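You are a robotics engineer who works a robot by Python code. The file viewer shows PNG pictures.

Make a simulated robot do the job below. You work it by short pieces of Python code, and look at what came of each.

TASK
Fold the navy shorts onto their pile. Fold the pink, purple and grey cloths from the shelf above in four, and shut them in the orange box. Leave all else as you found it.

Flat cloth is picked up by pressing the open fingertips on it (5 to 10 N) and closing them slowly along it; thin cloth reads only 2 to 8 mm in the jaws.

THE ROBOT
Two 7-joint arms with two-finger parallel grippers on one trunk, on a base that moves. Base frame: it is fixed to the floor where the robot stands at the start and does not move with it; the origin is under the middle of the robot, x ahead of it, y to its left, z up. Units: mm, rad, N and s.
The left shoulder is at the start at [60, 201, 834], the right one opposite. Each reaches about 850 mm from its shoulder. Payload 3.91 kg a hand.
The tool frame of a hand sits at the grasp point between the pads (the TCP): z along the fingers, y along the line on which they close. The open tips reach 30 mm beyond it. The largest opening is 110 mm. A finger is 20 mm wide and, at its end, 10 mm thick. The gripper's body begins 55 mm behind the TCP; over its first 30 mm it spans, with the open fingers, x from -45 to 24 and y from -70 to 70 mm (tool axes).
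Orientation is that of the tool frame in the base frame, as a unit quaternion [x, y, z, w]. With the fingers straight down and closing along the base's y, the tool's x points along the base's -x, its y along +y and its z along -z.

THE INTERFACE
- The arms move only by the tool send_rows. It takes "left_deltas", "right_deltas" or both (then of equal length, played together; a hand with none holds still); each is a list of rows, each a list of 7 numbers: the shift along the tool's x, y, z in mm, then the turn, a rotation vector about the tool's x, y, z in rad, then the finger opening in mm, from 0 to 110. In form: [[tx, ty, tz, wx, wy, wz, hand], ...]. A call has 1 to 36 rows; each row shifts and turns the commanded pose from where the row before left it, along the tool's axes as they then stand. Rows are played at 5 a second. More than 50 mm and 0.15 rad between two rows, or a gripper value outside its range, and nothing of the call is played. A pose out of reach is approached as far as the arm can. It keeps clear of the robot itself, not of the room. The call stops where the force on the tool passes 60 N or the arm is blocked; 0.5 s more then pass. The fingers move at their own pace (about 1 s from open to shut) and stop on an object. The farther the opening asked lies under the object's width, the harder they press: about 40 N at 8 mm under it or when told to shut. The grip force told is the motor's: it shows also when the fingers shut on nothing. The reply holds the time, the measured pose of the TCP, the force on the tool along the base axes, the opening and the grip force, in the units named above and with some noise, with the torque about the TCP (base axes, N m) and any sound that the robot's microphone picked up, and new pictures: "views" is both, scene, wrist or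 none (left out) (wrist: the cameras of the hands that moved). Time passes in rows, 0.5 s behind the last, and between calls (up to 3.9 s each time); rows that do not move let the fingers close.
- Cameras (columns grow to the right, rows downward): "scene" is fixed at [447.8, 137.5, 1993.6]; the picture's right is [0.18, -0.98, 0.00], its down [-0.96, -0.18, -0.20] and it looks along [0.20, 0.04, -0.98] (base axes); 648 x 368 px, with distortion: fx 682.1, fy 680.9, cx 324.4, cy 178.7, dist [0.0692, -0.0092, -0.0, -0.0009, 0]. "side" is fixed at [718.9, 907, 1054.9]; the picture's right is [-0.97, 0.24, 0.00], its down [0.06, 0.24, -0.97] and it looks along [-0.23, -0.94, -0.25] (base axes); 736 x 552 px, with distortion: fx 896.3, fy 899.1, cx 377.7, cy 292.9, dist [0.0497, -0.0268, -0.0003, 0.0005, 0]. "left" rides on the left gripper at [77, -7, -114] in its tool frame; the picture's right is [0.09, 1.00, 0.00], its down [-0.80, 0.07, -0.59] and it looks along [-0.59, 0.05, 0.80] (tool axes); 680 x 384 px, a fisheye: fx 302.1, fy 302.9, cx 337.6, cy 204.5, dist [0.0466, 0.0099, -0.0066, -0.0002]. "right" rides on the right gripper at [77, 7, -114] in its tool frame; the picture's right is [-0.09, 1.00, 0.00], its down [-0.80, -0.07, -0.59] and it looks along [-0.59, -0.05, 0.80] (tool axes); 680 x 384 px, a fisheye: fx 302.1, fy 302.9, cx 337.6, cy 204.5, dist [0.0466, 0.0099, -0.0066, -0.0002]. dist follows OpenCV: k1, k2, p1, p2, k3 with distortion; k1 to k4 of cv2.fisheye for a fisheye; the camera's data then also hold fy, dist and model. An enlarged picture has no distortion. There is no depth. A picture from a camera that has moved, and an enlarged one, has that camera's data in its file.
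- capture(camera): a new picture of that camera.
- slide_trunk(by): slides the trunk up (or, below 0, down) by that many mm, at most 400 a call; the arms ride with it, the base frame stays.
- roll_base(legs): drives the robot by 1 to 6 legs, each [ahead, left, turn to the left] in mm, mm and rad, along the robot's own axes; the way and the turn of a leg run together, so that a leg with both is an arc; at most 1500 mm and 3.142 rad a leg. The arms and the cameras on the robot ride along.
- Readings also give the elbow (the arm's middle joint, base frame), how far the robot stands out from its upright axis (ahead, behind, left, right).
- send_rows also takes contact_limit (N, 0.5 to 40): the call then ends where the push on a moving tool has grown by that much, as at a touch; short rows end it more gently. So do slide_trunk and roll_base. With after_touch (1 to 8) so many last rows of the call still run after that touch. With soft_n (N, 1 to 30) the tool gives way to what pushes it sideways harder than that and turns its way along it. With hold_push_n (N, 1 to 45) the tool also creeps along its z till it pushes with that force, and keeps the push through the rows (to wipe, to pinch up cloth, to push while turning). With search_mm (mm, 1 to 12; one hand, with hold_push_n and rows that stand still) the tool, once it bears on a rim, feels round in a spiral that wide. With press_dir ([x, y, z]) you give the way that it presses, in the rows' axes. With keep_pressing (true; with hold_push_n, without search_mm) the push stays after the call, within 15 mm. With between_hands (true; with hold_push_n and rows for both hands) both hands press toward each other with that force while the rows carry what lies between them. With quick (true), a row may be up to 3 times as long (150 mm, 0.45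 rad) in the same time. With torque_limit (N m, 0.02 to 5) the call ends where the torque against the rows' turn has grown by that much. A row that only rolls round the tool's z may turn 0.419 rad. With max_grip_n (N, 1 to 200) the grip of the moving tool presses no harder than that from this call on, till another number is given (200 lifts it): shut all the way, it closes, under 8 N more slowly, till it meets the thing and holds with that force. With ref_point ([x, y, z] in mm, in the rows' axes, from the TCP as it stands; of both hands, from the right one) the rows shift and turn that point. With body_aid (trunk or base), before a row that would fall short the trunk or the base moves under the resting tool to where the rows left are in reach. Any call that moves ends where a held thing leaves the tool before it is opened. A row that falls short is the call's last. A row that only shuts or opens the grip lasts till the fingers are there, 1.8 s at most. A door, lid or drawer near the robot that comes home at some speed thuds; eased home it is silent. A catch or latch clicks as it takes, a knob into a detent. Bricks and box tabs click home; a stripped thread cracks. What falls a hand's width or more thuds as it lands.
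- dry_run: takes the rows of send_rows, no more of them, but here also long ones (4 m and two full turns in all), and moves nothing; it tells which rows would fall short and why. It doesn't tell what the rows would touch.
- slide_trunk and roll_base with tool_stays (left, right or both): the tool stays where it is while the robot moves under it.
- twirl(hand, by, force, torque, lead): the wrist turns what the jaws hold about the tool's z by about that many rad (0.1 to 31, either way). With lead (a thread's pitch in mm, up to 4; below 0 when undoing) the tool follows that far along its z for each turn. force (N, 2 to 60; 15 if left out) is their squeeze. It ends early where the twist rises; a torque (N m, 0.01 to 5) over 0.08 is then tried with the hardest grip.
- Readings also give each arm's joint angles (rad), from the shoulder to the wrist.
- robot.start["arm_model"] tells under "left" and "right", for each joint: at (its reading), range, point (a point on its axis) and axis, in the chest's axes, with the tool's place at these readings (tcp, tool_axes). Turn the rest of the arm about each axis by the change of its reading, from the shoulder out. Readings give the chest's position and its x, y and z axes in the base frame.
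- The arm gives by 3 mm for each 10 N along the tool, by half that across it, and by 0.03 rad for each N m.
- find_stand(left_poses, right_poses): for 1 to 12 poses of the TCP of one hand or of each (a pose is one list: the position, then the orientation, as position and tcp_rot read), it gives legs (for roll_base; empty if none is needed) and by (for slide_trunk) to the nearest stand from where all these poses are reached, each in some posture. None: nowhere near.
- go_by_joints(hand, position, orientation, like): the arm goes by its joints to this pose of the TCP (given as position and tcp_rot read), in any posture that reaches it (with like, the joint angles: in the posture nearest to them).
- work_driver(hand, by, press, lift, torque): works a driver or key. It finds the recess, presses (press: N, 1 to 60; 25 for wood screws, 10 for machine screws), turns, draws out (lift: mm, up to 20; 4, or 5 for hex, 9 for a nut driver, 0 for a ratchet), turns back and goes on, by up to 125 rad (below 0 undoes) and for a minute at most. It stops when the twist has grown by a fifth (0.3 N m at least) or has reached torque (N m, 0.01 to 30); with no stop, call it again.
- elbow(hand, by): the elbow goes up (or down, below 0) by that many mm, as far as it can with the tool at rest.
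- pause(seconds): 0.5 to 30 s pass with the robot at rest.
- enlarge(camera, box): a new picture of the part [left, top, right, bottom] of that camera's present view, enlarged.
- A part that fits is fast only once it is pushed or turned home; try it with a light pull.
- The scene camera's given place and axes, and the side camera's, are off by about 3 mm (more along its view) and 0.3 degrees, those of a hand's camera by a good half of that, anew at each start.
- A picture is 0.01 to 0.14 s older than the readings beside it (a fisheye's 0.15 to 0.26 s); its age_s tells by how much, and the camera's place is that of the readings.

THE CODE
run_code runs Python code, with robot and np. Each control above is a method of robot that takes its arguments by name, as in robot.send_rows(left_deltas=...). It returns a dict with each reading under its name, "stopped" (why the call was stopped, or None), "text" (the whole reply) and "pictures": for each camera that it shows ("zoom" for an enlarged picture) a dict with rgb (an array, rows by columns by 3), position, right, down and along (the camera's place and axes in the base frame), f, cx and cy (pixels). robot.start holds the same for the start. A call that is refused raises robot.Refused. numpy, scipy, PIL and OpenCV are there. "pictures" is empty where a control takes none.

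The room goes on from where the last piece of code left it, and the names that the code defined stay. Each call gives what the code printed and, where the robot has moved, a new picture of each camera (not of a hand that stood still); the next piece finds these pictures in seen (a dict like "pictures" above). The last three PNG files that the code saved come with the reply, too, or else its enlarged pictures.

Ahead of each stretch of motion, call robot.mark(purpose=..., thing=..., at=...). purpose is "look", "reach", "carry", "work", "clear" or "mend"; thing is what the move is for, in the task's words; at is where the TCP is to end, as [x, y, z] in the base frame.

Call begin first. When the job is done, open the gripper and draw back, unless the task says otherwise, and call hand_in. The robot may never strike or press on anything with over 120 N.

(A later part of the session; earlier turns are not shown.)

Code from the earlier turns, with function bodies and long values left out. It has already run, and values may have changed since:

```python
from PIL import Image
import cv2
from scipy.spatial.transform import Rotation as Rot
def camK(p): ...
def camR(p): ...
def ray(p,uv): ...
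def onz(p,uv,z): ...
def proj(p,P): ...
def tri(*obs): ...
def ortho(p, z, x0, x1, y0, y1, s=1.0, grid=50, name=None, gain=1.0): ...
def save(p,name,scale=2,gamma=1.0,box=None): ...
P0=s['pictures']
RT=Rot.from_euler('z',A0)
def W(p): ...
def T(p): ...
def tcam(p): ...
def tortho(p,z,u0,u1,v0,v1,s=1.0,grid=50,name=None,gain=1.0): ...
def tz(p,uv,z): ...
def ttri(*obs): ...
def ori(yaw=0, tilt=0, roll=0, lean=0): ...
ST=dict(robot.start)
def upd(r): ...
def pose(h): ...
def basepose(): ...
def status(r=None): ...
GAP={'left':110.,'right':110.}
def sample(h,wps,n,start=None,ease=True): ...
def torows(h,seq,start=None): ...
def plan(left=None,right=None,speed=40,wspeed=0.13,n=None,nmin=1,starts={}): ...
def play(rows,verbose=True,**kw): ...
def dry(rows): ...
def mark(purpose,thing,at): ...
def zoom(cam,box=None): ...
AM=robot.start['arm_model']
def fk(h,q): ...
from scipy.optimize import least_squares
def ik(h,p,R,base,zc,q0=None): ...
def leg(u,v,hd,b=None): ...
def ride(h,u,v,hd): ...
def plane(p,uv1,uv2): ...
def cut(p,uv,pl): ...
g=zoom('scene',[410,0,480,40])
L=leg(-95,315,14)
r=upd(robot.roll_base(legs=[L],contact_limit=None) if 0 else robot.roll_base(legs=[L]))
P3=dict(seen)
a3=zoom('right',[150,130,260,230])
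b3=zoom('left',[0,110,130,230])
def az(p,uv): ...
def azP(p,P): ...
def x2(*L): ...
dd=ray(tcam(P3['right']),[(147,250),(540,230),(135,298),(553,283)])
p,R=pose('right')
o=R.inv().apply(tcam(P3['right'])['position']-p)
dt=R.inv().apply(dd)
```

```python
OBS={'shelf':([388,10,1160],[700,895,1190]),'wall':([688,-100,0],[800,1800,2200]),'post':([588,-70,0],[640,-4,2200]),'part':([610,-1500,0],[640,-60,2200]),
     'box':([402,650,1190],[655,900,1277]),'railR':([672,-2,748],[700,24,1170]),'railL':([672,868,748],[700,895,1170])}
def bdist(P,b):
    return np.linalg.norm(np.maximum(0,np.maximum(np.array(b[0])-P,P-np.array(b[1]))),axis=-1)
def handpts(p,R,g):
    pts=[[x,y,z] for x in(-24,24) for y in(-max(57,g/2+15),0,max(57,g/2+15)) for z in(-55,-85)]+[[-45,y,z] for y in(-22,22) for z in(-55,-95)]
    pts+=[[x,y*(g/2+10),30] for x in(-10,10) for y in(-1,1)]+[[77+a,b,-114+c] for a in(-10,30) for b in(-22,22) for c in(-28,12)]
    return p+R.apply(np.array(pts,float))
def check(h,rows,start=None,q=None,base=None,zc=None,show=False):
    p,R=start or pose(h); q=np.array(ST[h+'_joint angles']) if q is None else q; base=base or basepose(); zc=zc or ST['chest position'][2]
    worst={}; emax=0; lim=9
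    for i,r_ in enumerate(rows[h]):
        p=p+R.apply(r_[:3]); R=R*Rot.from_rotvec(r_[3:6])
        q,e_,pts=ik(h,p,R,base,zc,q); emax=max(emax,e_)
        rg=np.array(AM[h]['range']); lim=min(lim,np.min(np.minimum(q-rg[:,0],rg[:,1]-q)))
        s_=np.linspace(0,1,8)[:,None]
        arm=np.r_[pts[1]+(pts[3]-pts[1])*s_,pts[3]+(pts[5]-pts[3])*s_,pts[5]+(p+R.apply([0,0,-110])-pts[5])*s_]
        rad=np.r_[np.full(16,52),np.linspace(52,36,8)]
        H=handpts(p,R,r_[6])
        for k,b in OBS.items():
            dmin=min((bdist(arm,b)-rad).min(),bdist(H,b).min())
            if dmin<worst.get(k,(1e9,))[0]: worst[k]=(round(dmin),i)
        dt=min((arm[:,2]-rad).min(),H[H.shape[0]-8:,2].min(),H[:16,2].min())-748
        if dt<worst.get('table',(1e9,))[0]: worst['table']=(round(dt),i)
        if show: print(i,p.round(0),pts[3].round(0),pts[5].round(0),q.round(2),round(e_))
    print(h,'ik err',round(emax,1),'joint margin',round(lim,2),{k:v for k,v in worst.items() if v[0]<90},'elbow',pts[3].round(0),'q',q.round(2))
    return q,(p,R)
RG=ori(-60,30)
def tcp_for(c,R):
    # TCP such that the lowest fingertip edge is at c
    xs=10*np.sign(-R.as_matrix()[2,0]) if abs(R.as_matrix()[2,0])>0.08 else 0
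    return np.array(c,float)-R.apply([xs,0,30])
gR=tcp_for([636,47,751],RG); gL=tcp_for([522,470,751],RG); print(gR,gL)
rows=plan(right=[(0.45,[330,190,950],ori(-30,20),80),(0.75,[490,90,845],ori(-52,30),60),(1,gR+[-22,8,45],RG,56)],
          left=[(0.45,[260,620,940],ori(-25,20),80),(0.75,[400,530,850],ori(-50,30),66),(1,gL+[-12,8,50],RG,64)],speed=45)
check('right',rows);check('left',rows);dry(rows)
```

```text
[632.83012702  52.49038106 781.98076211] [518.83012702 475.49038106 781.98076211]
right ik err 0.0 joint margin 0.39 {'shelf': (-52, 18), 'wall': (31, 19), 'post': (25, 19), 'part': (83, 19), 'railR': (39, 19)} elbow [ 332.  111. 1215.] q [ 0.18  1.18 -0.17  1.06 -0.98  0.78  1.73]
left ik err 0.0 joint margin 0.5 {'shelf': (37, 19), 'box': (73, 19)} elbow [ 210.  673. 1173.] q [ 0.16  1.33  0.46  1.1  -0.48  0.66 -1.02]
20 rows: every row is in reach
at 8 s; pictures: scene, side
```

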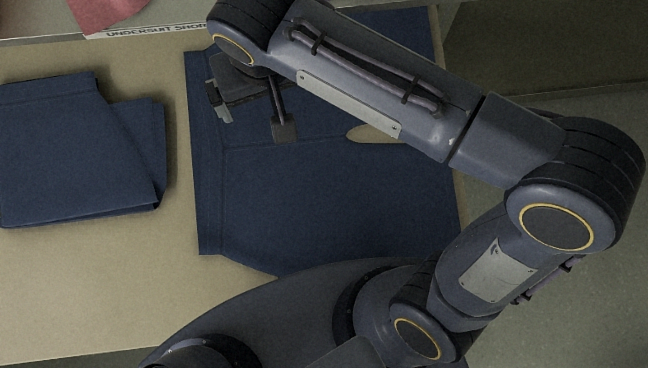

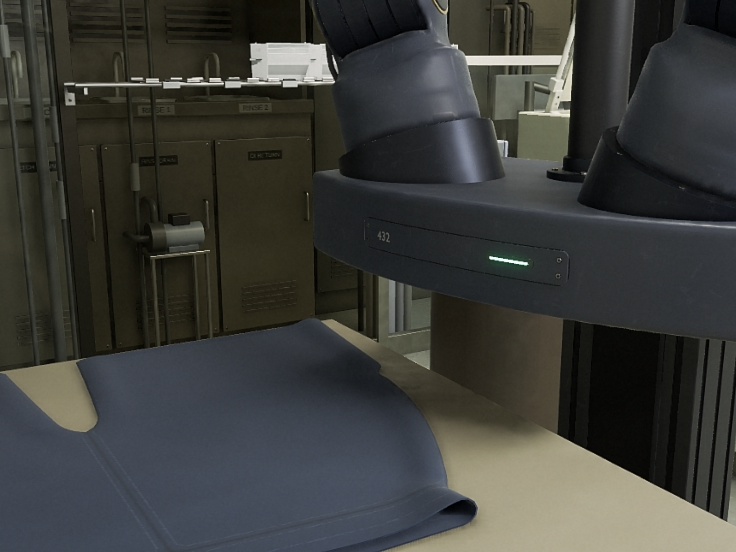

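```python
def ike(h,p,R,base,zc,ez,q0):
    Rb=Rot.from_euler('z',base[2]); pc=Rb.inv().apply(np.array(p,float)-[base[0],base[1],zc]); Rc=(Rb.inv()*R).as_matrix()
    rg=np.array(AM[h]['range']); q0=np.clip(np.array(q0),rg[:,0]+0.06,rg[:,1]-0.06)
    def f(q):
        a,M,pts=fk(h,q); return np.r_[a-pc,300*Rot.from_matrix(M@Rc.T).as_rotvec(),0.3*(pts[3][2]+zc-ez),0.3*(q-q0)]
    r=least_squares(f,q0,bounds=(rg[:,0]+0.05,rg[:,1]-0.05),max_nfev=100)
    e=f(r.x); pts=Rb.apply(fk(h,r.x)[2])+[base[0],base[1],zc]
    return r.x,np.linalg.norm(e[:6]),pts
zc=ST['chest position'][2]
for P in (gR+[-22,8,45],gR,[520,80,860],[400,130,900]):
  q=np.array([0,1.18,-0.5,1.06,-0.5,0.78,1.73])
  for ez in (1200,1160,1120,1080,1040):
    q,e_,pts=ike('right',P,RG,basepose(),zc,ez,q)
    s_=np.linspace(0,1,20)[:,None]; arm=np.r_[pts[1]+(pts[3]-pts[1])*s_,pts[3]+(pts[5]-pts[3])*s_]
    print(np.round(P),ez,round(e_,1),pts[3].round(0),q.round(2),'clear',round(bdist(arm,OBS['shelf']).min()-52))
check('right',rows,show=True)
```

```text
[611.  60. 827.] 1200 0.0 [ 326.  216. 1200.] [-0.11  1.34 -0.84  1.06 -0.05  0.61  1.27] clear -41
[611.  60. 827.] 1160 0.0 [ 316.  267. 1160.] [-0.21  1.5  -1.2   1.06  0.57  0.66  0.92] clear -13
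[611.  60. 827.] 1120 0.0 [ 307.  292. 1120.] [-0.25  1.64 -1.46  1.06  0.95  0.77  0.75] clear 18
[611.  60. 827.] 1080 0.0 [ 299.  303. 1080.] [-0.24  1.77 -1.69  1.06  1.23  0.89  0.66] clear 50
[611.  60. 827.] 1040 0.0 [ 291.  304. 1040.] [-0.22  1.88 -1.91  1.06  1.46  1.01  0.63] clear 80
[633.  52. 782.] 1200 4.0 [ 344.  137. 1168.] [ 0.16  1.34 -0.35  0.88 -0.73  0.71  1.59] clear -28
[633.  52. 782.] 1160 0.0 [ 344.  111. 1160.] [ 0.24  1.34 -0.16  0.85 -0.95  0.79  1.66] clear -24
[633.  52. 782.] 1120 0.0 [ 335.   38. 1120.] [ 0.49  1.38  0.49  0.85 -1.59  1.05  1.76] clear 11
[633.  52. 782.] 1080 0.0 [ 325.   12. 1080.] [ 0.6   1.47  0.84  0.85 -1.91  1.2   1.73] clear 48
[633.  52. 782.] 1040 0.0 [ 314.    3. 1040.] [ 0.67  1.58  1.14  0.85 -2.18  1.32  1.67] clear 84
[520  80 860] 1200 0.0 [ 263.  338. 1200.] [-0.5   1.47 -1.31  1.54  0.91  0.55  0.61] clear -6
[520  80 860] 1160 0.0 [ 254.  360. 1160.] [-0.53  1.61 -1.46  1.54  1.16  0.68  0.48] clear 14
[520  80 860] 1120 0.0 [ 247.  372. 1120.] [-0.53  1.74 -1.6   1.54  1.33  0.81  0.41] clear 35
[520  80 860] 1080 0.0 [ 240.  376. 1080.] [-0.52  1.86 -1.74  1.54  1.48  0.94  0.38] clear 54
[520  80 860] 1040 0.0 [ 233.  374. 1040.] [-0.49  1.97 -1.88  1.54  1.6   1.07  0.38] clear 70
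[400 130 900] 1200 0.0 [ 150.  426. 1200.] [-0.91  1.59 -1.46  2.    1.27  0.67  0.36] clear 39
[400 130 900] 1160 0.0 [ 143.  438. 1160.] [-0.92  1.71 -1.55  2.    1.38  0.8   0.31] clear 39
[400 130 900] 1120 0.0 [ 137.  444. 1120.] [-0.92  1.84 -1.64  2.    1.47  0.93  0.29] clear 39
[400 130 900] 1080 0.0 [ 133.  444. 1080.] [-0.9   1.95 -1.73  2.    1.55  1.06  0.28] clear 39
[400 130 900] 1040 0.5 [ 132.  442. 1061.] [-0.89  2.01 -1.78  2.    1.58  1.12  0.28] clear 39
0 [ 282.  312. 1208.] [  93.   64. 1435.] [ 279.  313. 1413.] [-0.43  0.21  0.2   1.65 -0.34  1.5   0.73] 0
1 [ 283.  300. 1174.] [  88.   58. 1435.] [ 273.  303. 1379.] [-0.42  0.19  0.17  1.78 -0.38  1.37  0.81] 0
2 [ 286.  286. 1136.] [  86.   55. 1434.] [ 267.  291. 1340.] [-0.4   0.18  0.14  1.9  -0.43  1.23  0.91] 0
3 [ 290.  271. 1100.] [  89.   56. 1434.] [ 263.  279. 1303.] [-0.38  0.19  0.1   2.01 -0.51  1.09  1.03] 0
4 [ 296.  256. 1066.] [  97.   61. 1433.] [ 261.  268. 1268.] [-0.37  0.22  0.05  2.1  -0.6   0.96  1.16] 0
5 [ 303.  240. 1034.] [ 109.   69. 1431.] [ 261.  257. 1234.] [-0.36  0.26 -0.01  2.17 -0.71  0.84  1.32] 0
6 [ 311.  224. 1004.] [ 124.   81. 1428.] [ 262.  246. 1202.] [-0.35  0.32 -0.08  2.22 -0.85  0.73  1.49] 0
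7 [320. 208. 977.] [ 142.   97. 1423.] [ 265.  236. 1172.] [-0.36  0.39 -0.17  2.25 -1.    0.63  1.7 ] 0
8 [329. 191. 952.] [ 161.  116. 1416.] [ 269.  226. 1145.] [-0.37  0.47 -0.27  2.26 -1.17  0.54  1.92] 0
9 [345. 173. 928.] [ 185.  135. 1404.] [ 282.  216. 1118.] [-0.36  0.57 -0.35  2.24 -1.31  0.47  2.09] 0
10 [371. 153. 904.] [ 212.  151. 1385.] [ 307.  204. 1092.] [-0.31  0.67 -0.41  2.16 -1.41  0.42  2.21] 0
11 [403. 132. 882.] [ 239.  159. 1361.] [ 339.  191. 1068.] [-0.25  0.77 -0.44  2.05 -1.44  0.4   2.26] 0
12 [439. 112. 864.] [ 263.  159. 1337.] [ 374.  180. 1046.] [-0.18  0.86 -0.44  1.92 -1.39  0.4   2.24] 0
13 [472.  97. 850.] [ 282.  154. 1314.] [ 408.  173. 1029.] [-0.11  0.93 -0.41  1.78 -1.32  0.44  2.19] 0
14 [501.  86. 842.] [ 295.  146. 1296.] [ 439.  168. 1020.] [-0.04  0.98 -0.37  1.65 -1.24  0.5   2.11] 0
15 [528.  77. 837.] [ 305.  133. 1279.] [ 468.  161. 1014.] [ 0.03  1.02 -0.32  1.53 -1.16  0.55  2.01] 0
16 [554.  70. 832.] [ 315.  123. 1260.] [ 497.  155. 1009.] [ 0.09  1.06 -0.27  1.39 -1.1   0.62  1.91] 0
17 [580.  64. 829.] [ 323.  115. 1241.] [ 526.  151. 1006.] [ 0.14  1.11 -0.22  1.25 -1.04  0.68  1.83] 0
18 [602.  61. 827.] [ 330.  112. 1223.] [ 550.  149. 1005.] [ 0.17  1.16 -0.19  1.12 -1.    0.75  1.76] 0
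19 [611.  60. 827.] [ 332.  111. 1215.] [ 560.  149. 1004.] [ 0.18  1.18 -0.17  1.06 -0.98  0.78  1.73] 0
right ik err 0.0 joint margin 0.39 {'shelf': (-52, 18), 'wall': (31, 19), 'post': (25, 19), 'part': (83, 19), 'railR': (39, 19)} elbow [ 332.  111. 1215.] q [ 0.18  1.18 -0.17  1.06 -0.98  0.78  1.73]
at 8 s; pictures: none, as the robot has not moved
```

```python
def fkT(h,q,base=None,zc=None):
    base=base or basepose(); zc=zc or ST['chest position'][2]; Rb=Rot.from_euler('z',base[2]); a,M,pts=fk(h,q); o=np.array([base[0],base[1],zc])
    return Rb.apply(a)+o, Rb*Rot.from_matrix(M), Rb.apply(pts)+o
def clear(h,q,g=None,base=None,zc=None):
    p,R,pts=fkT(h,q,base,zc); s_=np.linspace(0,1,12)[:,None]
    arm=np.r_[pts[1]+(pts[3]-pts[1])*s_,pts[3]+(pts[5]-pts[3])*s_,pts[5]+(p+R.apply([0,0,-110])-pts[5])*s_]
    rad=np.r_[np.full(24,52),np.linspace(52,36,12)]; H=handpts(p,R,GAP[h] if g is None else g)
    out={k:round(min((bdist(arm,b)-rad).min(),bdist(H,b).min())) for k,b in OBS.items()}
    out['table']=round(min((arm[:,2]-rad).min(),H[:,2].min())-748)
    return {k:v for k,v in out.items() if v<80}
def jpath(h,q1,n=10):
    q0=np.array(ST[h+'_joint angles'])
    for s_ in np.linspace(0,1,n+1):
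        q=q0+(q1-q0)*s_; p,R,pts=fkT(h,q); print(p.round(0),'elb',pts[3].round(0),clear(h,q))
def gbj(h,p,R,q):
    r=upd(robot.go_by_joints(hand=h,position=[float(x) for x in W(p)],orientation=[float(x) for x in (RT*R).as_quat()],like=[float(x) for x in q])); status(r); return r
pR=[520,75,850]; pL=[440,500,860]
qR,e_,pts=ike('right',pR,RG,basepose(),zc,1070,[0.6,1.47,0.84,1.2,-1.91,1.2,1.73]); print(qR.round(2),e_,pts[3].round(0)); jpath('right',qR)
qL,e_,pts=ike('left',pL,RG,basepose(),zc,1120,[0.16,1.33,0.46,1.1,-0.48,0.66,-1.02]); print(qL.round(2),e_,pts[3].round(0)); jpath('left',qL)
```

```text
[ 0.91  1.42  1.22  1.54 -2.18  1.63  1.96] 0.0003938145017063759 [ 274.  -76. 1070.]
[ 280.  317. 1223.] elb [  95.   66. 1435.] {}
[ 321.  300. 1183.] elb [ 133.   82. 1425.] {'shelf': 48}
[ 358.  281. 1145.] elb [ 173.   89. 1407.] {'shelf': 3}
[ 393.  261. 1105.] elb [ 212.   88. 1382.] {'shelf': -19}
[ 423.  240. 1065.] elb [ 247.   78. 1349.] {'shelf': -40}
[ 450.  219. 1025.] elb [ 276.   60. 1310.] {'shelf': -49}
[472. 197. 985.] elb [ 297.   37. 1267.] {'shelf': -52}
[490. 173. 947.] elb [ 307.    9. 1220.] {'shelf': -51}
[505. 146. 911.] elb [ 307.  -21. 1170.] {'shelf': -24}
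[515. 114. 879.] elb [ 296.  -50. 1120.] {'shelf': 18}
[520.  75. 850.] elb [ 274.  -76. 1070.] {'shelf': 60, 'table': 71}
[ 0.54  1.37  1.    1.45 -1.25  0.84 -0.55] 0.001089627443128949 [ 146.  767. 1120.]
[ 167.  725. 1197.] elb [-129.  629. 1432.] {}
[ 207.  726. 1166.] elb [ -84.  646. 1429.] {}
[ 245.  721. 1130.] elb [ -41.  664. 1417.] {}
[ 281.  710. 1090.] elb [-1.000e+00  6.820e+02  1.399e+03] {'shelf': 52, 'box': 59}
[ 314.  692. 1048.] elb [  36.  700. 1374.] {'shelf': 26, 'box': 29}
[ 343.  668. 1006.] elb [  68.  718. 1342.] {'shelf': -5, 'box': 6}
[368. 639. 966.] elb [  95.  734. 1305.] {'shelf': -25, 'box': -5}
[389. 605. 930.] elb [ 117.  747. 1263.] {'shelf': -21, 'box': 17}
[408. 569. 900.] elb [ 132.  758. 1218.] {'shelf': 7, 'box': 43}
[424. 533. 876.] elb [ 142.  764. 1169.] {'shelf': 35, 'box': 71}
[440. 500. 860.] elb [ 146.  767. 1120.] {'shelf': 64}
at 8 s; pictures: none, as the robot has not moved
```

```python
rows=plan(right=[(0.55,[295,170,990],ori(-20,18),80),(1,[385,70,865],ori(-45,30),60)],
          left=[(0.55,[235,620,980],ori(-25,18),85),(1,[360,520,865],ori(-55,30),66)],speed=45)
check('right',rows);check('left',rows);dry(rows)
mark('reach','navy shorts',gR)
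r=play(rows)
```

```text
right ik err 0.0 joint margin 0.25 {'shelf': (45, 13)} elbow [ 254.   94. 1345.] q [ 0.04  0.74 -0.27  2.15 -1.96  0.55  2.66]
left ik err 0.0 joint margin 0.47 {'shelf': (87, 13)} elbow [ 132.  723. 1276.] q [ 0.3   0.94  0.35  1.81 -0.43  0.29 -0.94]
14 rows: every row is in reach
stopped: None | ["left joints allow a turn about the tool's z of: [2.618, -5.236]", "right joints allow a turn about the tool's z of: [0.349, -6.283]"]
left p [360. 520. 866.] z [ 0.29 -0.41 -0.86] y [ 0.82  0.57 -0.  ] F [-0.1 -0.1  0. ] gap 67.0 grip 0.1 elbow [ 131.  722. 1280.] q [ 0.29  0.92  0.34  1.82 -0.39  0.28 -0.97]
right p [384.9  69.6 864.1] z [ 0.35 -0.35 -0.87] y [ 0.71  0.71 -0.  ] F [-0.6  0.5  0.2] gap 60.9 grip 0.0 elbow [ 254.  103. 1347.] q [-0.    0.75 -0.32  2.15 -1.97  0.52  2.69]
base [-9.57000e+01  3.12448e+02  2.43000e-01] trunk [-558.0, 32.0] out [540.0, 290.0, 420.0, 390.0] t 11.9
at 12 s; pictures: scene, right, left, side
```

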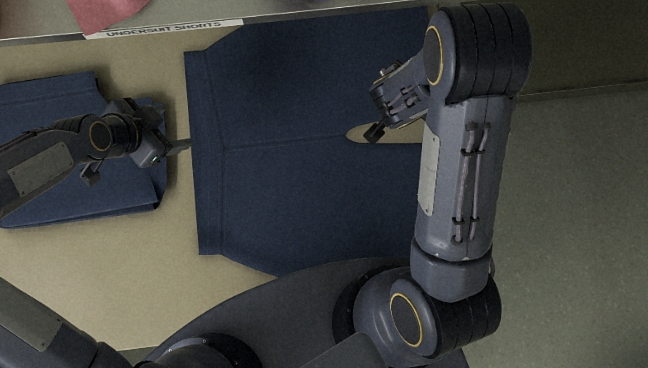

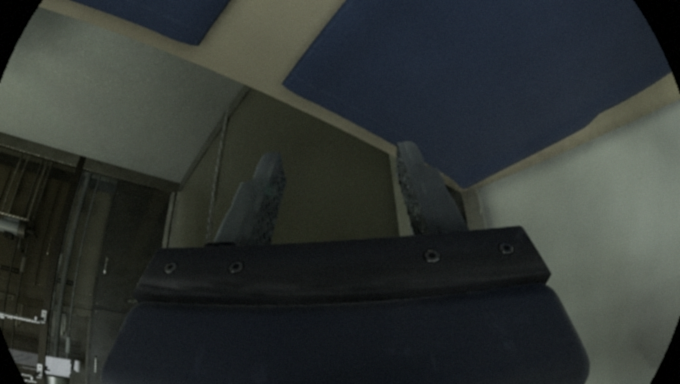

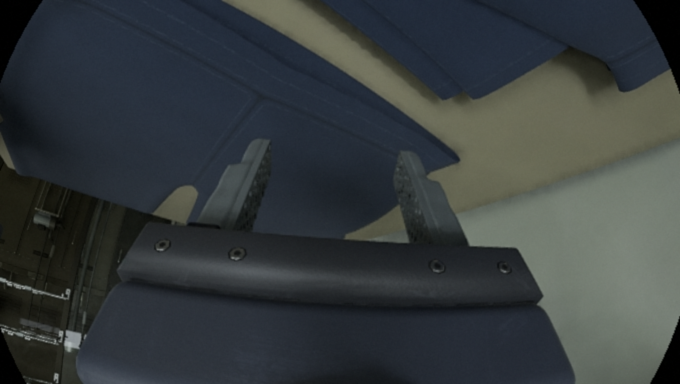

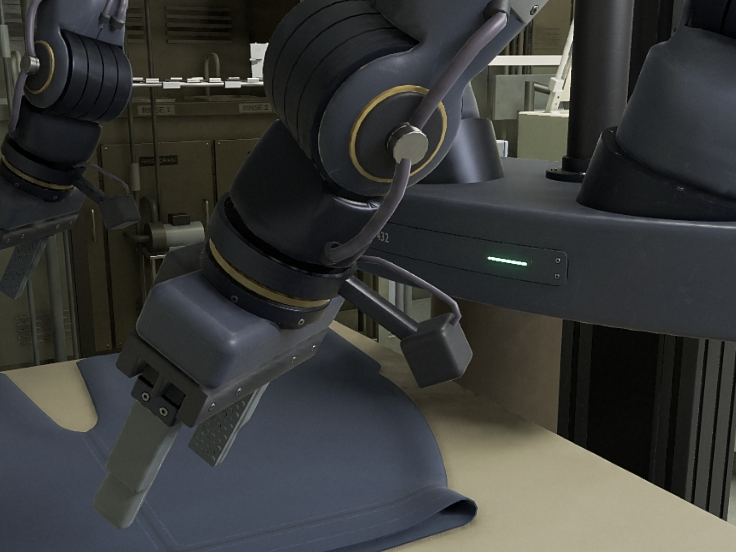

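```python
def swivel(h,dz,q=None):
    q=np.array(ST[h+'_joint angles']) if q is None else q
    p,R,pts=fkT(h,q); z0=pts[3][2]
    for z in np.linspace(z0,z0+dz,15)[1:]:
        q,e_,pts=ike(h,p,R,basepose(),ST['chest position'][2],z,q)
    return q,pts,e_
rows=plan(right=[(1,gR+[-22,8,40],RG,56)],left=[(1,gL+[-12,8,45],RG,64)],speed=40)
for dz in (-100,-160,-220,-280):
    q,pts,e_=swivel('right',dz); print(dz,q.round(2),pts[3].round(0),round(e_,1),clear('right',q)); check('right',rows,q=q)
for dz in (0,-60):
    q,pts,e_=swivel('left',dz); print(dz,q.round(2),pts[3].round(0),round(e_,1)); check('left',rows,q=q)
```

```text
-100 [ 0.86  0.88  0.72  2.15 -2.03  1.16  2.32] [ 237.  -81. 1247.] 0.0 {'shelf': 61}
right ik err 0.0 joint margin 0.56 {'shelf': (-4, 5), 'wall': (31, 7), 'post': (25, 7), 'part': (83, 7), 'railR': (39, 7)} elbow [3.210e+02 1.000e+00 1.136e+03] q [ 0.59  1.3   0.71  1.06 -1.77  1.2   1.84]
-160 [ 1.04  1.04  0.96  2.15 -2.1   1.37  2.2 ] [ 225. -120. 1187.] 0.0 {'shelf': 75}
right ik err 0.0 joint margin 0.56 {'shelf': (25, 5), 'wall': (31, 7), 'post': (25, 7), 'part': (83, 7), 'railR': (39, 7)} elbow [ 315.  -14. 1103.] q [ 0.67  1.38  0.92  1.06 -1.95  1.31  1.8 ]
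-220 [ 1.15  1.21  1.12  2.15 -2.18  1.54  2.09] [ 211. -141. 1127.] 0.0 {}
right ik err 0.0 joint margin 0.47 {'shelf': (52, 5), 'wall': (31, 7), 'post': (25, 7), 'part': (83, 7), 'railR': (39, 7)} elbow [ 309.  -21. 1073.] q [ 0.72  1.46  1.1   1.06 -2.11  1.4   1.75]
-280 [ 1.22  1.38  1.26  2.15 -2.27  1.7   1.97] [ 197. -147. 1067.] 0.0 {}
right ik err 0.0 joint margin 0.32 {'shelf': (77, 2), 'wall': (31, 7), 'post': (25, 7), 'part': (83, 7), 'railR': (39, 7)} elbow [ 303.  -23. 1044.] q [ 0.75  1.54  1.26  1.06 -2.26  1.48  1.7 ]
0 [ 0.29  0.92  0.34  1.82 -0.39  0.28 -0.97] [ 129.  722. 1280.] 0.0
left ik err 0.0 joint margin 0.73 {'shelf': (37, 6), 'box': (72, 7)} elbow [ 213.  666. 1177.] q [ 0.13  1.33  0.4   1.09 -0.38  0.64 -1.07]
-60 [ 0.56  1.05  0.71  1.82 -1.11  0.47 -0.42] [ 106.  779. 1220.] 0.0
left ik err 0.0 joint margin 0.6 {'shelf': (64, 6)} elbow [ 196.  706. 1115.] q [ 0.31  1.46  0.82  1.09 -0.98  0.79 -0.79]
at 12 s; pictures: none, as the robot has not moved
```

```python
mark('reach','navy shorts',gR)
r=upd(robot.elbow(hand='right',by=-220)); status(r)
rows=plan(right=[(1,gR+[-22,8,40],RG,56)],left=[(1,gL+[-12,8,40],RG,64)],speed=35)
check('right',rows);check('left',rows);dry(rows)
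```

```text
stopped: None | []
left p [360.1 518.8 865.5] z [ 0.29 -0.41 -0.86] y [ 0.82  0.57 -0.  ] F [0.  0.1 0. ] gap 67.0 grip 0.1 elbow [ 131.  721. 1279.] q [ 0.29  0.92  0.34  1.82 -0.39  0.28 -0.97]
right p [385.2  69.2 864.6] z [ 0.35 -0.35 -0.87] y [ 0.71  0.71 -0.  ] F [-0.3  0.3  0.1] gap 60.9 grip 0.0 elbow [ 210. -142. 1126.] q [ 1.15  1.21  1.13  2.15 -2.17  1.55  2.08]
base [-9.57000e+01  3.12448e+02  2.43000e-01] trunk [-558.0, 32.0] out [540.0, 290.0, 420.0, 590.0] t 14.4
right ik err 0.0 joint margin 0.47 {'shelf': (53, 6), 'wall': (31, 8), 'post': (25, 8), 'part': (83, 8), 'railR': (39, 8)} elbow [ 309.  -22. 1072.] q [ 0.72  1.46  1.11  1.06 -2.11  1.41  1.75]
left ik err 0.0 joint margin 0.73 {'shelf': (40, 6), 'box': (75, 7)} elbow [ 213.  665. 1173.] q [ 0.13  1.33  0.4   1.09 -0.38  0.64 -1.08]
9 rows: every row is in reach
at 14 s; pictures: scene, side
```

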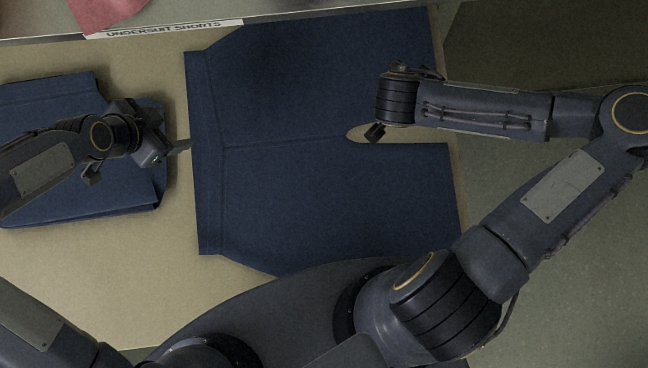

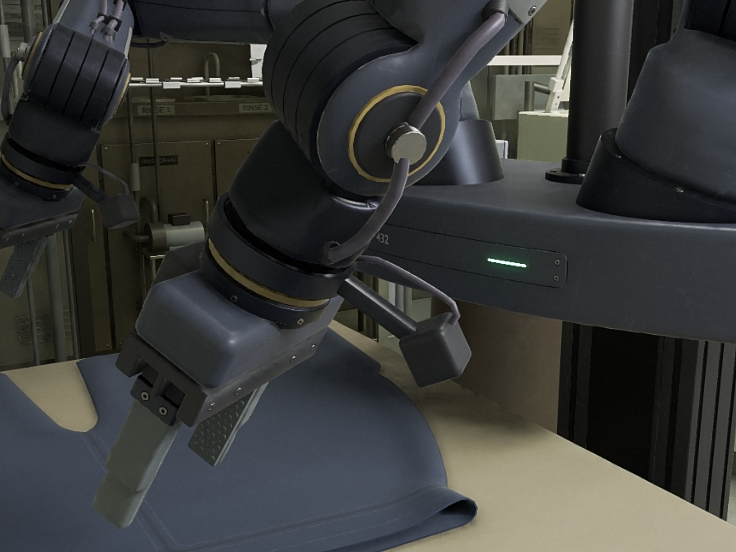

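```python
P4=dict(seen)
mark('reach','navy shorts',gR)
r=play(rows)
print(clear('right',np.array(ST['right_joint angles'])),clear('left',np.array(ST['left_joint angles'])))
```

```text
stopped: None | ["left joints allow a turn about the tool's z of: [2.269, -4.887]", "right joints allow a turn about the tool's z of: [1.571, -4.712]"]
left p [506.7 484.  821.8] z [ 0.25 -0.43 -0.87] y [0.87 0.5  0.  ] F [-0.1  0.2  0.1] gap 63.9 grip 0.1 elbow [ 214.  669. 1177.] q [ 0.14  1.32  0.4   1.12 -0.4   0.62 -1.06]
right p [610.7  60.6 822.8] z [ 0.25 -0.43 -0.87] y [ 0.87  0.5  -0.  ] F [-0.5  0.4  0.1] gap 55.1 grip 0.0 elbow [ 308.  -24. 1076.] q [ 0.72  1.46  1.1   1.08 -2.11  1.41  1.76]
base [-9.57000e+01  3.12448e+02  2.43000e-01] trunk [-558.0, 32.0] out [680.0, 290.0, 350.0, 490.0] t 17.4
{'shelf': 51, 'wall': 33, 'post': 27, 'railR': 41, 'table': 47} {'shelf': 39, 'box': 74, 'table': 45}
at 17 s; pictures: scene, right, left, side
```

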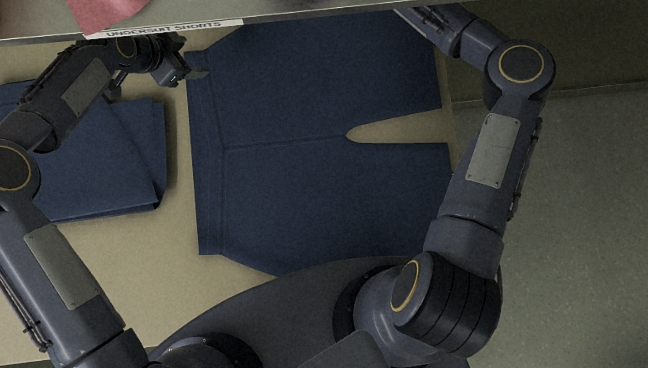

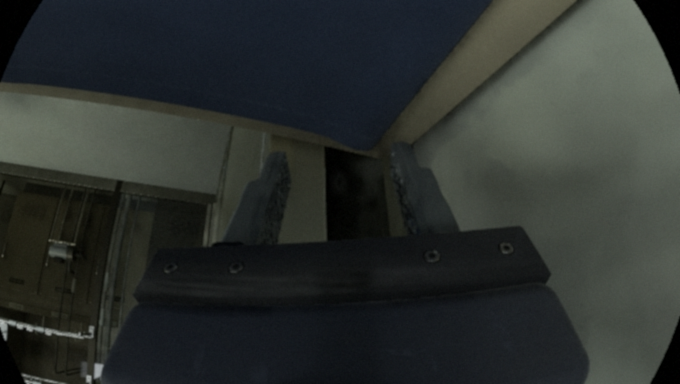

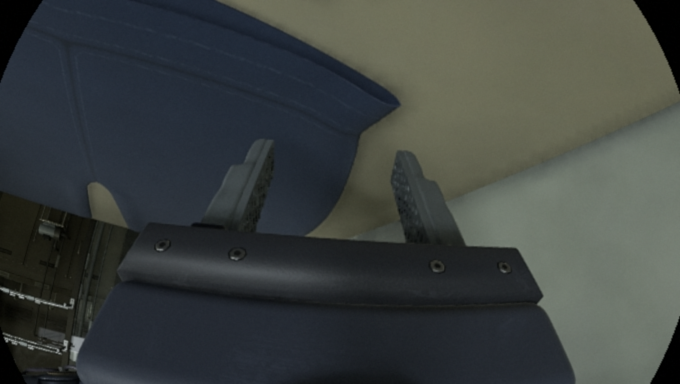

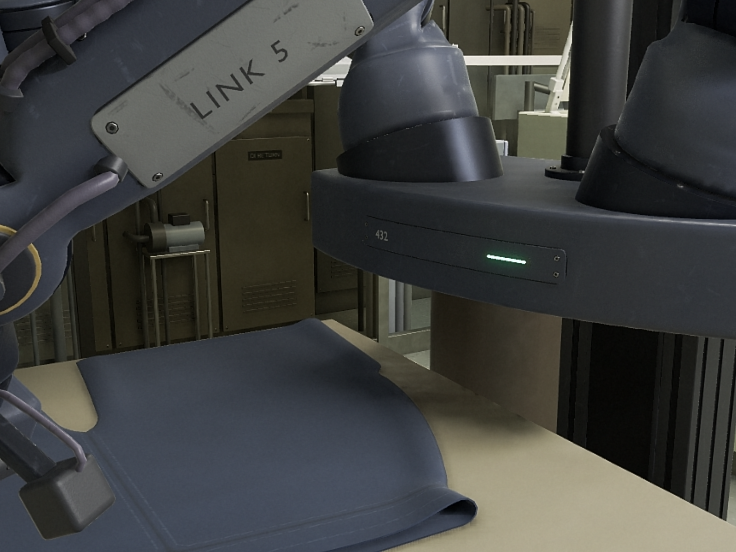

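```python
P5=dict(seen)
print('waist far',ttri((P5['left'],(401,104)),(P4['left'],(460,159)),(P0['scene'],(184.5,51.5))))
print('seam',ttri((P5['left'],(67,44)),(P4['left'],(262,96)),(P0['scene'],(224,148.5))))
print('hem far',ttri((P5['right'],(374,149)),(P4['right'],(463,187)),(b3,(341,381))))
def overlay(p,pts,name,scale=2,gamma=0.7,box=None):
    im=cv2.resize(np.ascontiguousarray(p['rgb']),None,fx=scale,fy=scale,interpolation=cv2.INTER_CUBIC); im=(255*(im/255.)**gamma).astype(np.uint8)
    for poly in pts:
        uv=(proj(tcam(p),poly)+0.5)*scale
        if len(uv)==1: cv2.circle(im,tuple(int(x) for x in uv[0]),4,(255,0,0),1)
        else: cv2.polylines(im,[uv.astype(np.int32)],len(uv)>2,(255,60,60),1)
    if box: im=im[box[1]*scale:box[3]*scale,box[0]*scale:box[2]*scale]
    Image.fromarray(im).save(name)
def tips(p,R,g):
    return [np.array(p)+R.apply([[-10,s*g/2,30],[10,s*g/2,30],[10,s*(g/2+10),30],[-10,s*(g/2+10),30]]) for s in(-1,1)]
overlay(P5['right'],tips(gR,RG,56)+tips(*pose('right'),55),'a.png',3,0.6,[150,0,560,260])
overlay(P5['left'],tips(gL,RG,64)+tips(*pose('left'),64),'b.png',3,0.7,[150,0,560,260])
tortho(P5['right'],750,540,720,-30,160,4,grid=20,name='c.png',gain=2.5)
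```

```text
waist far (array([543.6, 493.7, 753.2]), [0.5, 0.5, 0.8])
seam (array([342.8, 434.8, 754.1]), [0.3, 1.0, 1.2])
hem far (array([659.2,  15.4, 757.5]), [6.1, 2.3, 7.2])
at 17 s; pictures: a.png, b.png, c.png
```

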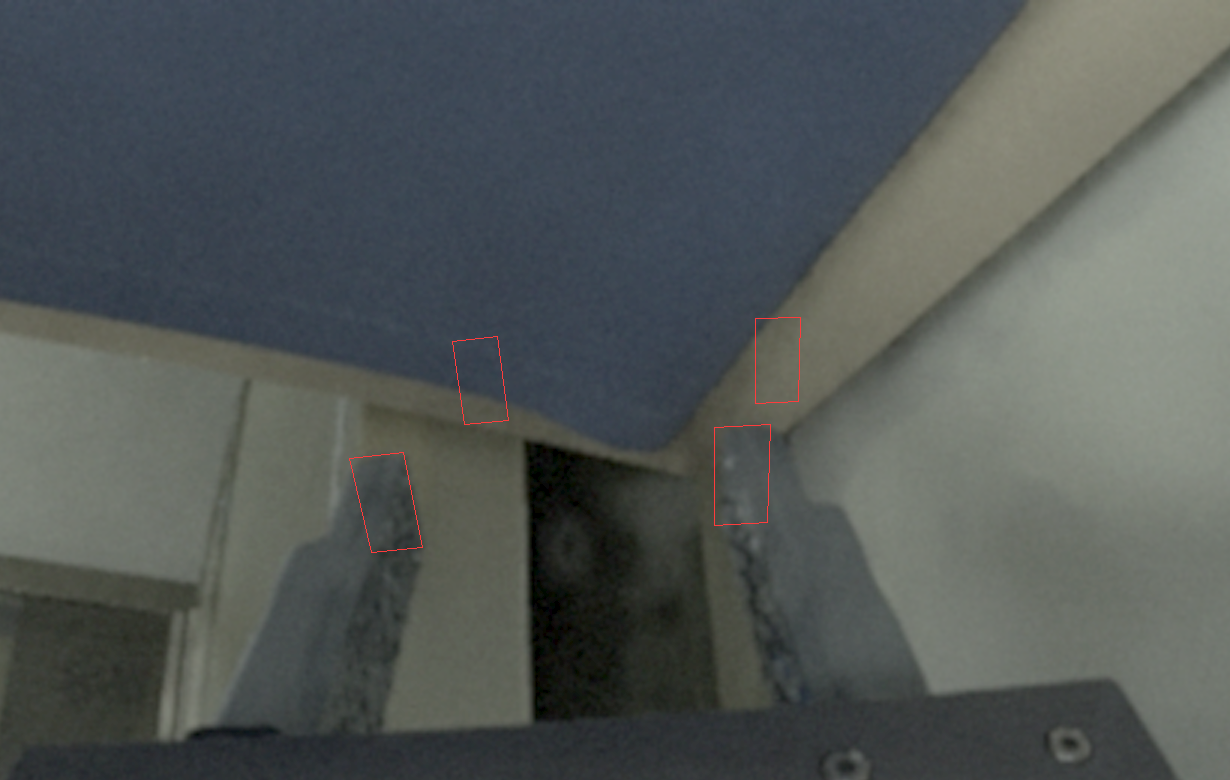

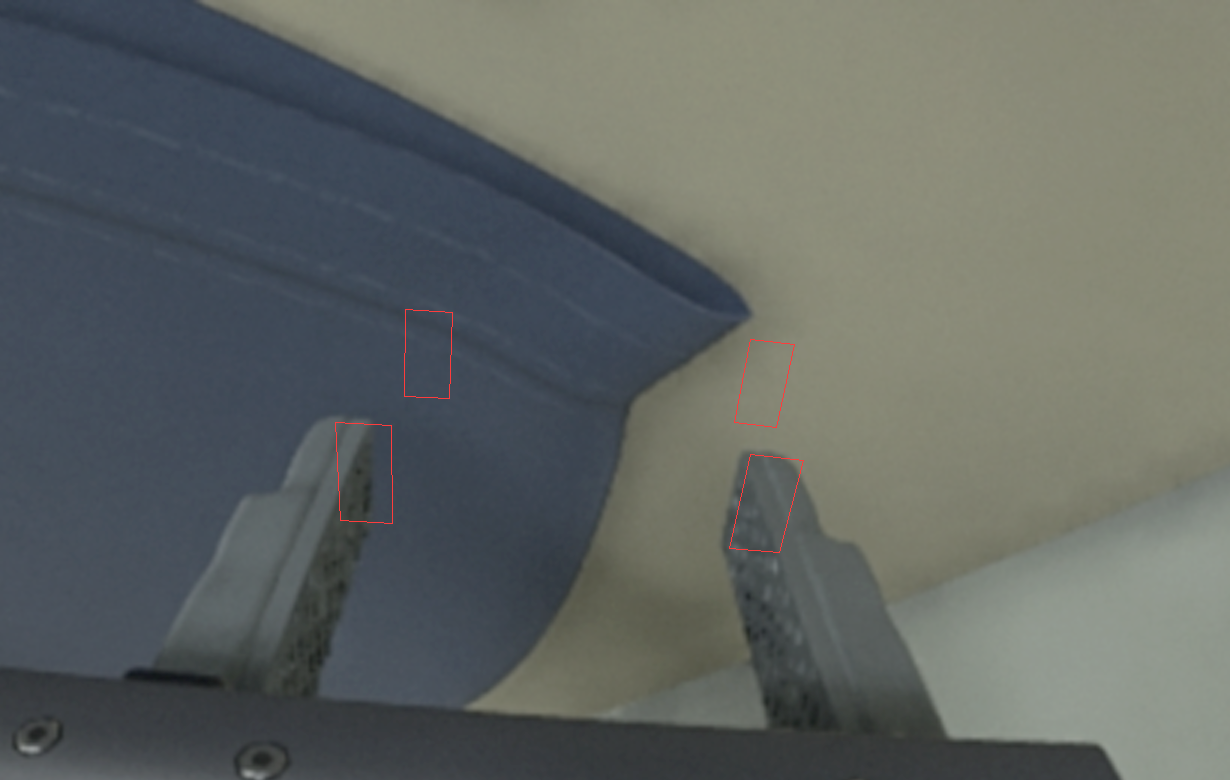

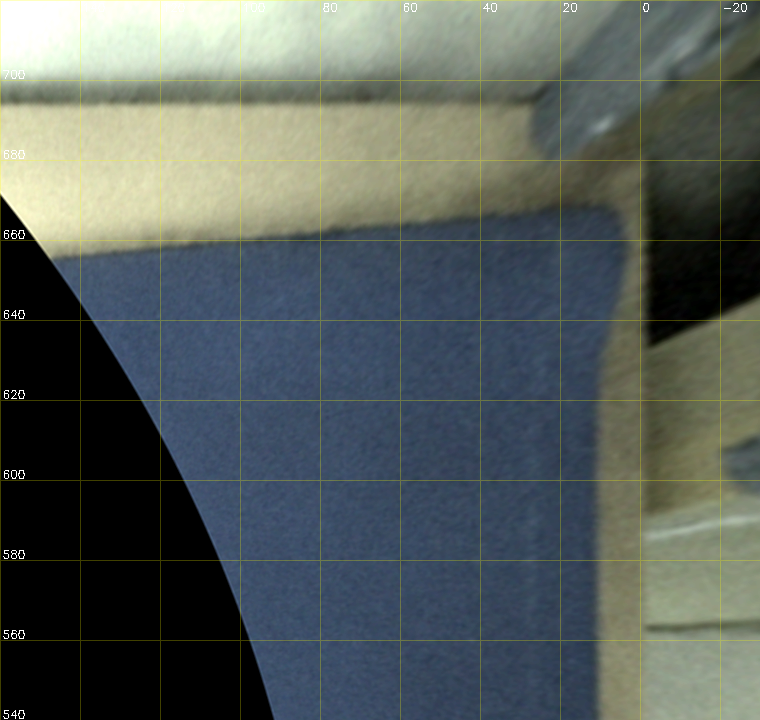

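```python
gR=tcp_for([640,51,752],RG); gL=tcp_for([521,470,752],RG)
rows=plan(right=[(0.6,gR+[-2,1,20],RG,56),(1,gR+[0,0,5],RG,56)],left=[(0.6,gL+[-1,1,22],RG,64),(1,gL+[0,0,5],RG,64)],speed=12)
mark('reach','navy shorts',gR)
r=play(rows,contact_limit=8)
dn=RG.inv().apply([0,0,-1]); print(dn)
if not r['stopped']:
    r=play({h:[[0,0,0,0,0,0,GAP[h]]]*6 for h in('left','right')},hold_push_n=6,press_dir=[float(x) for x in dn])
```

```text
stopped: None | ["left joints allow a turn about the tool's z of: [2.094, -4.712]", "right joints allow a turn about the tool's z of: [1.396, -4.712]"]
left p [518.  476.3 787.6] z [ 0.25 -0.43 -0.87] y [0.87 0.5  0.  ] F [ 0.1 -0.1  0. ] gap 63.9 grip 0.0 elbow [ 223.  656. 1145.] q [ 0.13  1.43  0.4   1.   -0.4   0.62 -1.09]
right p [636.3  57.3 787.9] z [ 0.25 -0.43 -0.87] y [0.87 0.5  0.  ] F [-0.4  0.3  0.2] gap 55.1 grip 0.0 elbow [ 318.    4. 1055.] q [ 0.65  1.54  1.07  0.86 -2.11  1.31  1.7 ]
base [-9.57000e+01  3.12448e+02  2.43000e-01] trunk [-558.0, 32.0] out [700.0, 290.0, 340.0, 460.0] t 19.8
[ 5.00000000e-01 -5.55111512e-17  8.66025404e-01]
stopped: None | ["left joints allow a turn about the tool's z of: [2.094, -4.712]", "right joints allow a turn about the tool's z of: [1.396, -4.712]"]
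left p [518.2 476.5 783.8] z [ 0.25 -0.44 -0.86] y [ 0.87  0.5  -0.  ] F [-0.9  0.6  5.9] gap 63.9 grip 0.5 elbow [ 224.  655. 1140.] q [ 0.13  1.45  0.4   0.99 -0.4   0.63 -1.1 ]
right p [636.6  57.  783.1] z [ 0.25 -0.44 -0.86] y [0.87 0.5  0.  ] F [-1.4  0.9  6.8] gap 55.1 grip 0.1 elbow [ 319.    8. 1053.] q [ 0.64  1.55  1.06  0.84 -2.11  1.3   1.69]
base [-9.57000e+01  3.12448e+02  2.43000e-01] trunk [-558.0, 32.0] out [700.0, 290.0, 340.0, 460.0] t 21.4
at 21 s; pictures: scene, right, left, side
```

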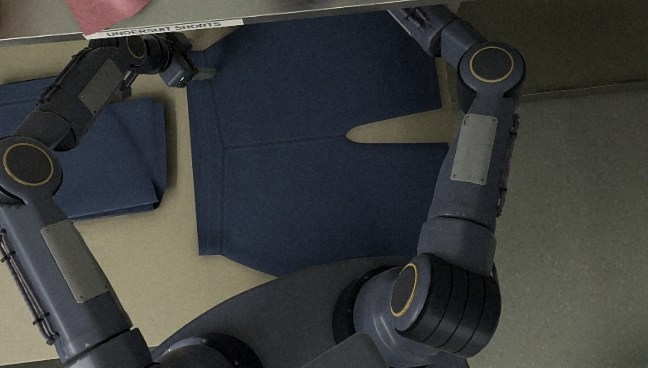

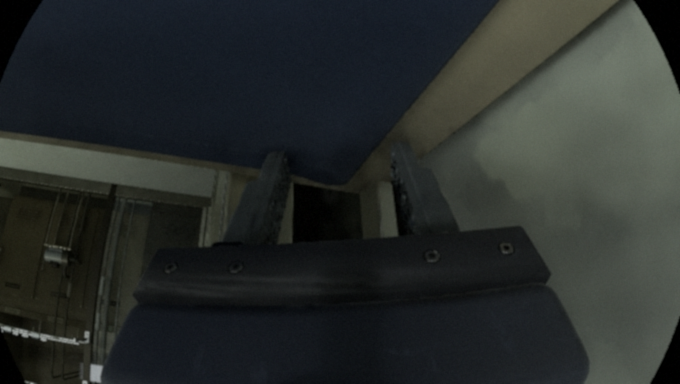

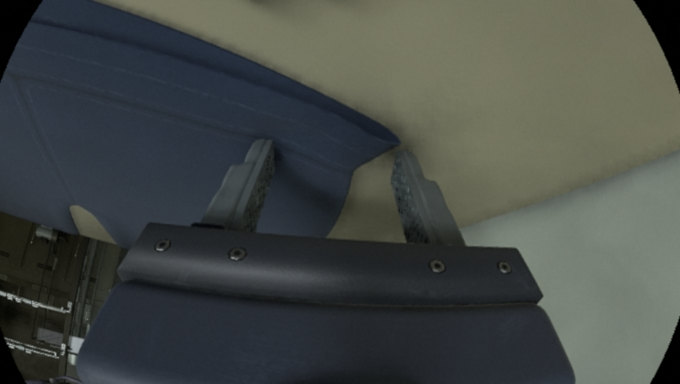

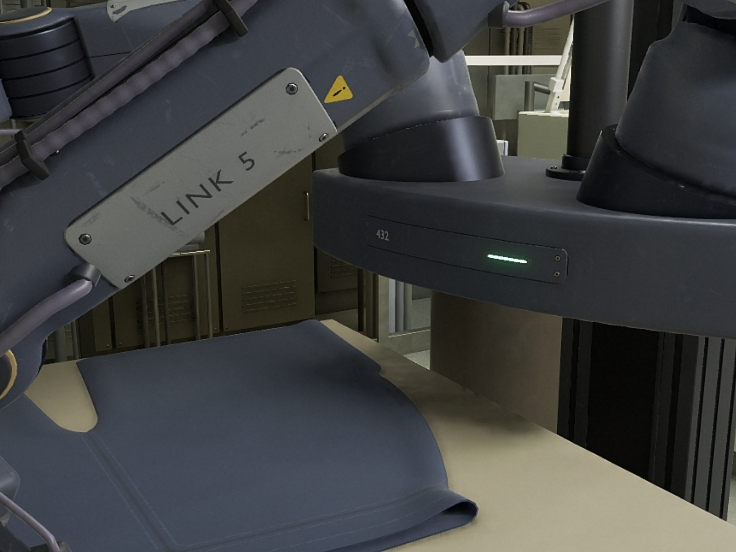

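```python
def pinch(hs,n=10,comp=0.8,push=6,tail=3,dn=None,**kw):
    # hs: {hand: sign of tool y on which the finger that should stay lies (0: symmetric)}
    rows={}
    for h,sg in hs.items():
        g0=GAP[h]; gs=[g0*(1-(i+1)/n) for i in range(n)]+[0]*tail
        sh=[0]+[sg*comp*(g0-6)/2/n]*n+[0]*(tail-1)
        rows[h]=[[0,float(sh[i]),0,0,0,0,float(max(0,gs[i]))] for i in range(n+tail)]
    if dn is None: dn=pose(next(iter(hs)))[1].inv().apply([0,0,-1])
    return play(rows,hold_push_n=push,press_dir=[float(x) for x in dn],**kw)
mark('work','navy shorts',gR)
r=pinch({'left':-1,'right':-1})
```

```text
stopped: None | ["left joints allow a turn about the tool's z of: [2.269, -4.887]", "right joints allow a turn about the tool's z of: [1.571, -4.712]"]
left p [499.9 464.2 784.1] z [ 0.25 -0.43 -0.87] y [0.86 0.5  0.  ] F [1.3 0.4 5.3] gap 4.1 grip 37.0 elbow [ 222.  657. 1155.] q [ 0.12  1.4   0.37  1.11 -0.41  0.54 -1.05]
right p [619.6  47.9 783.3] z [ 0.26 -0.43 -0.87] y [0.86 0.51 0.01] F [0.3 2.1 4.6] gap 3.4 grip 40.0 elbow [ 310.  -16. 1058.] q [ 0.71  1.52  1.04  0.97 -2.12  1.3   1.74]
base [-9.57000e+01  3.12448e+02  2.43000e-01] trunk [-558.0, 32.0] out [680.0, 290.0, 340.0, 480.0] t 24.9
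at 25 s; pictures: scene, right, left, side
```

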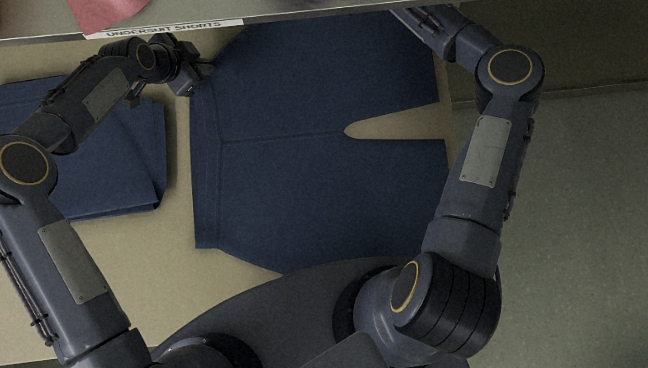

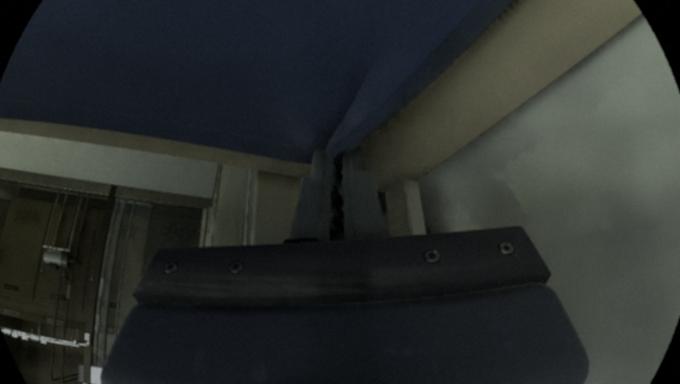

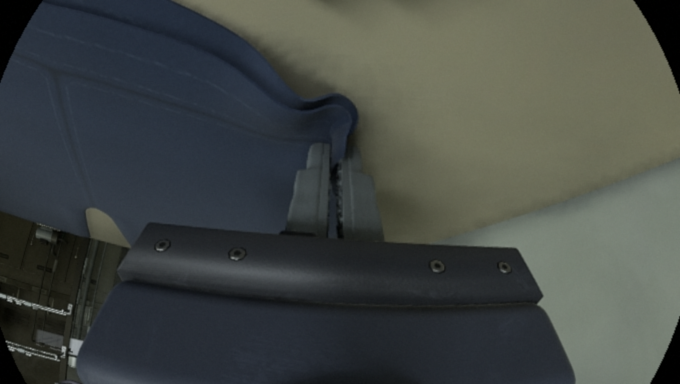

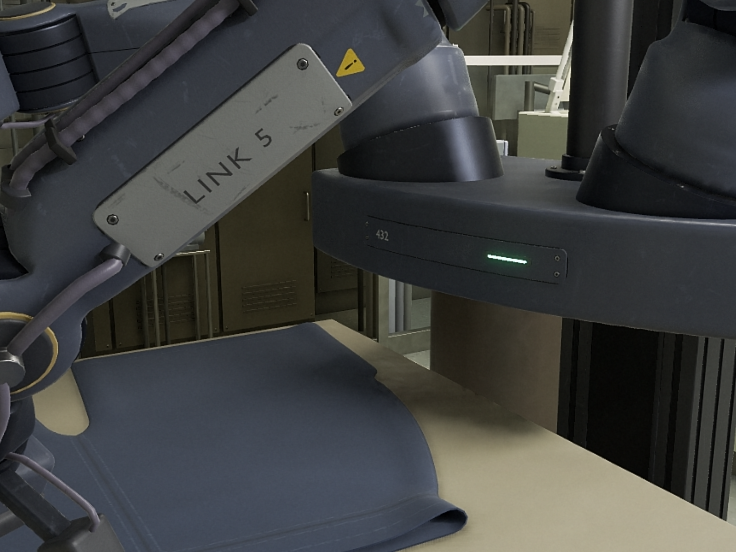

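```python
sc=zoom('scene',[170,0,520,320])
tortho(sc,752,100,600,-20,560,2,name='a.png',gain=1.6)
def RY(a): return Rot.from_euler('y',-a,degrees=True)
def tipT(h):
    p,R=pose(h); return p+R.apply([0,0,30])
def tcpT(tip,R): return np.array(tip,float)-R.apply([0,0,30])
print(tipT('left').round(1),tipT('right').round(1))
RM=ori(-85,30)
rows=plan(right=[(0.25,tcpT([600,38,790],RG),RG,0),(1,tcpT([444,40,945],RM),RM,0)],left=[(0.25,tcpT([497,452,778],RG),RG,0),(1,tcpT([440,453,838],RM),RM,0)],speed=24)
check('right',rows);check('left',rows);dry(rows)
```

```text
[507.4 451.3 758.1] [627.3  35.  757.3]
right ik err 0.0 joint margin 0.11 {'shelf': (-44, 16), 'wall': (25, 0), 'post': (27, 0), 'part': (83, 0), 'railR': (35, 0), 'table': (72, 0)} elbow [ 254.  -97. 1170.] q [ 0.93  1.12  1.31  1.71 -1.76  1.9   2.39]
left ik err 0.0 joint margin 0.65 {'shelf': (25, 16), 'box': (61, 16), 'table': (73, 0)} elbow [ 192.  693. 1201.] q [ 0.2   1.23  0.53  1.27 -0.44  0.83 -1.38]
17 rows: every row is in reach
at 25 s; pictures: scene, side, a.png
```

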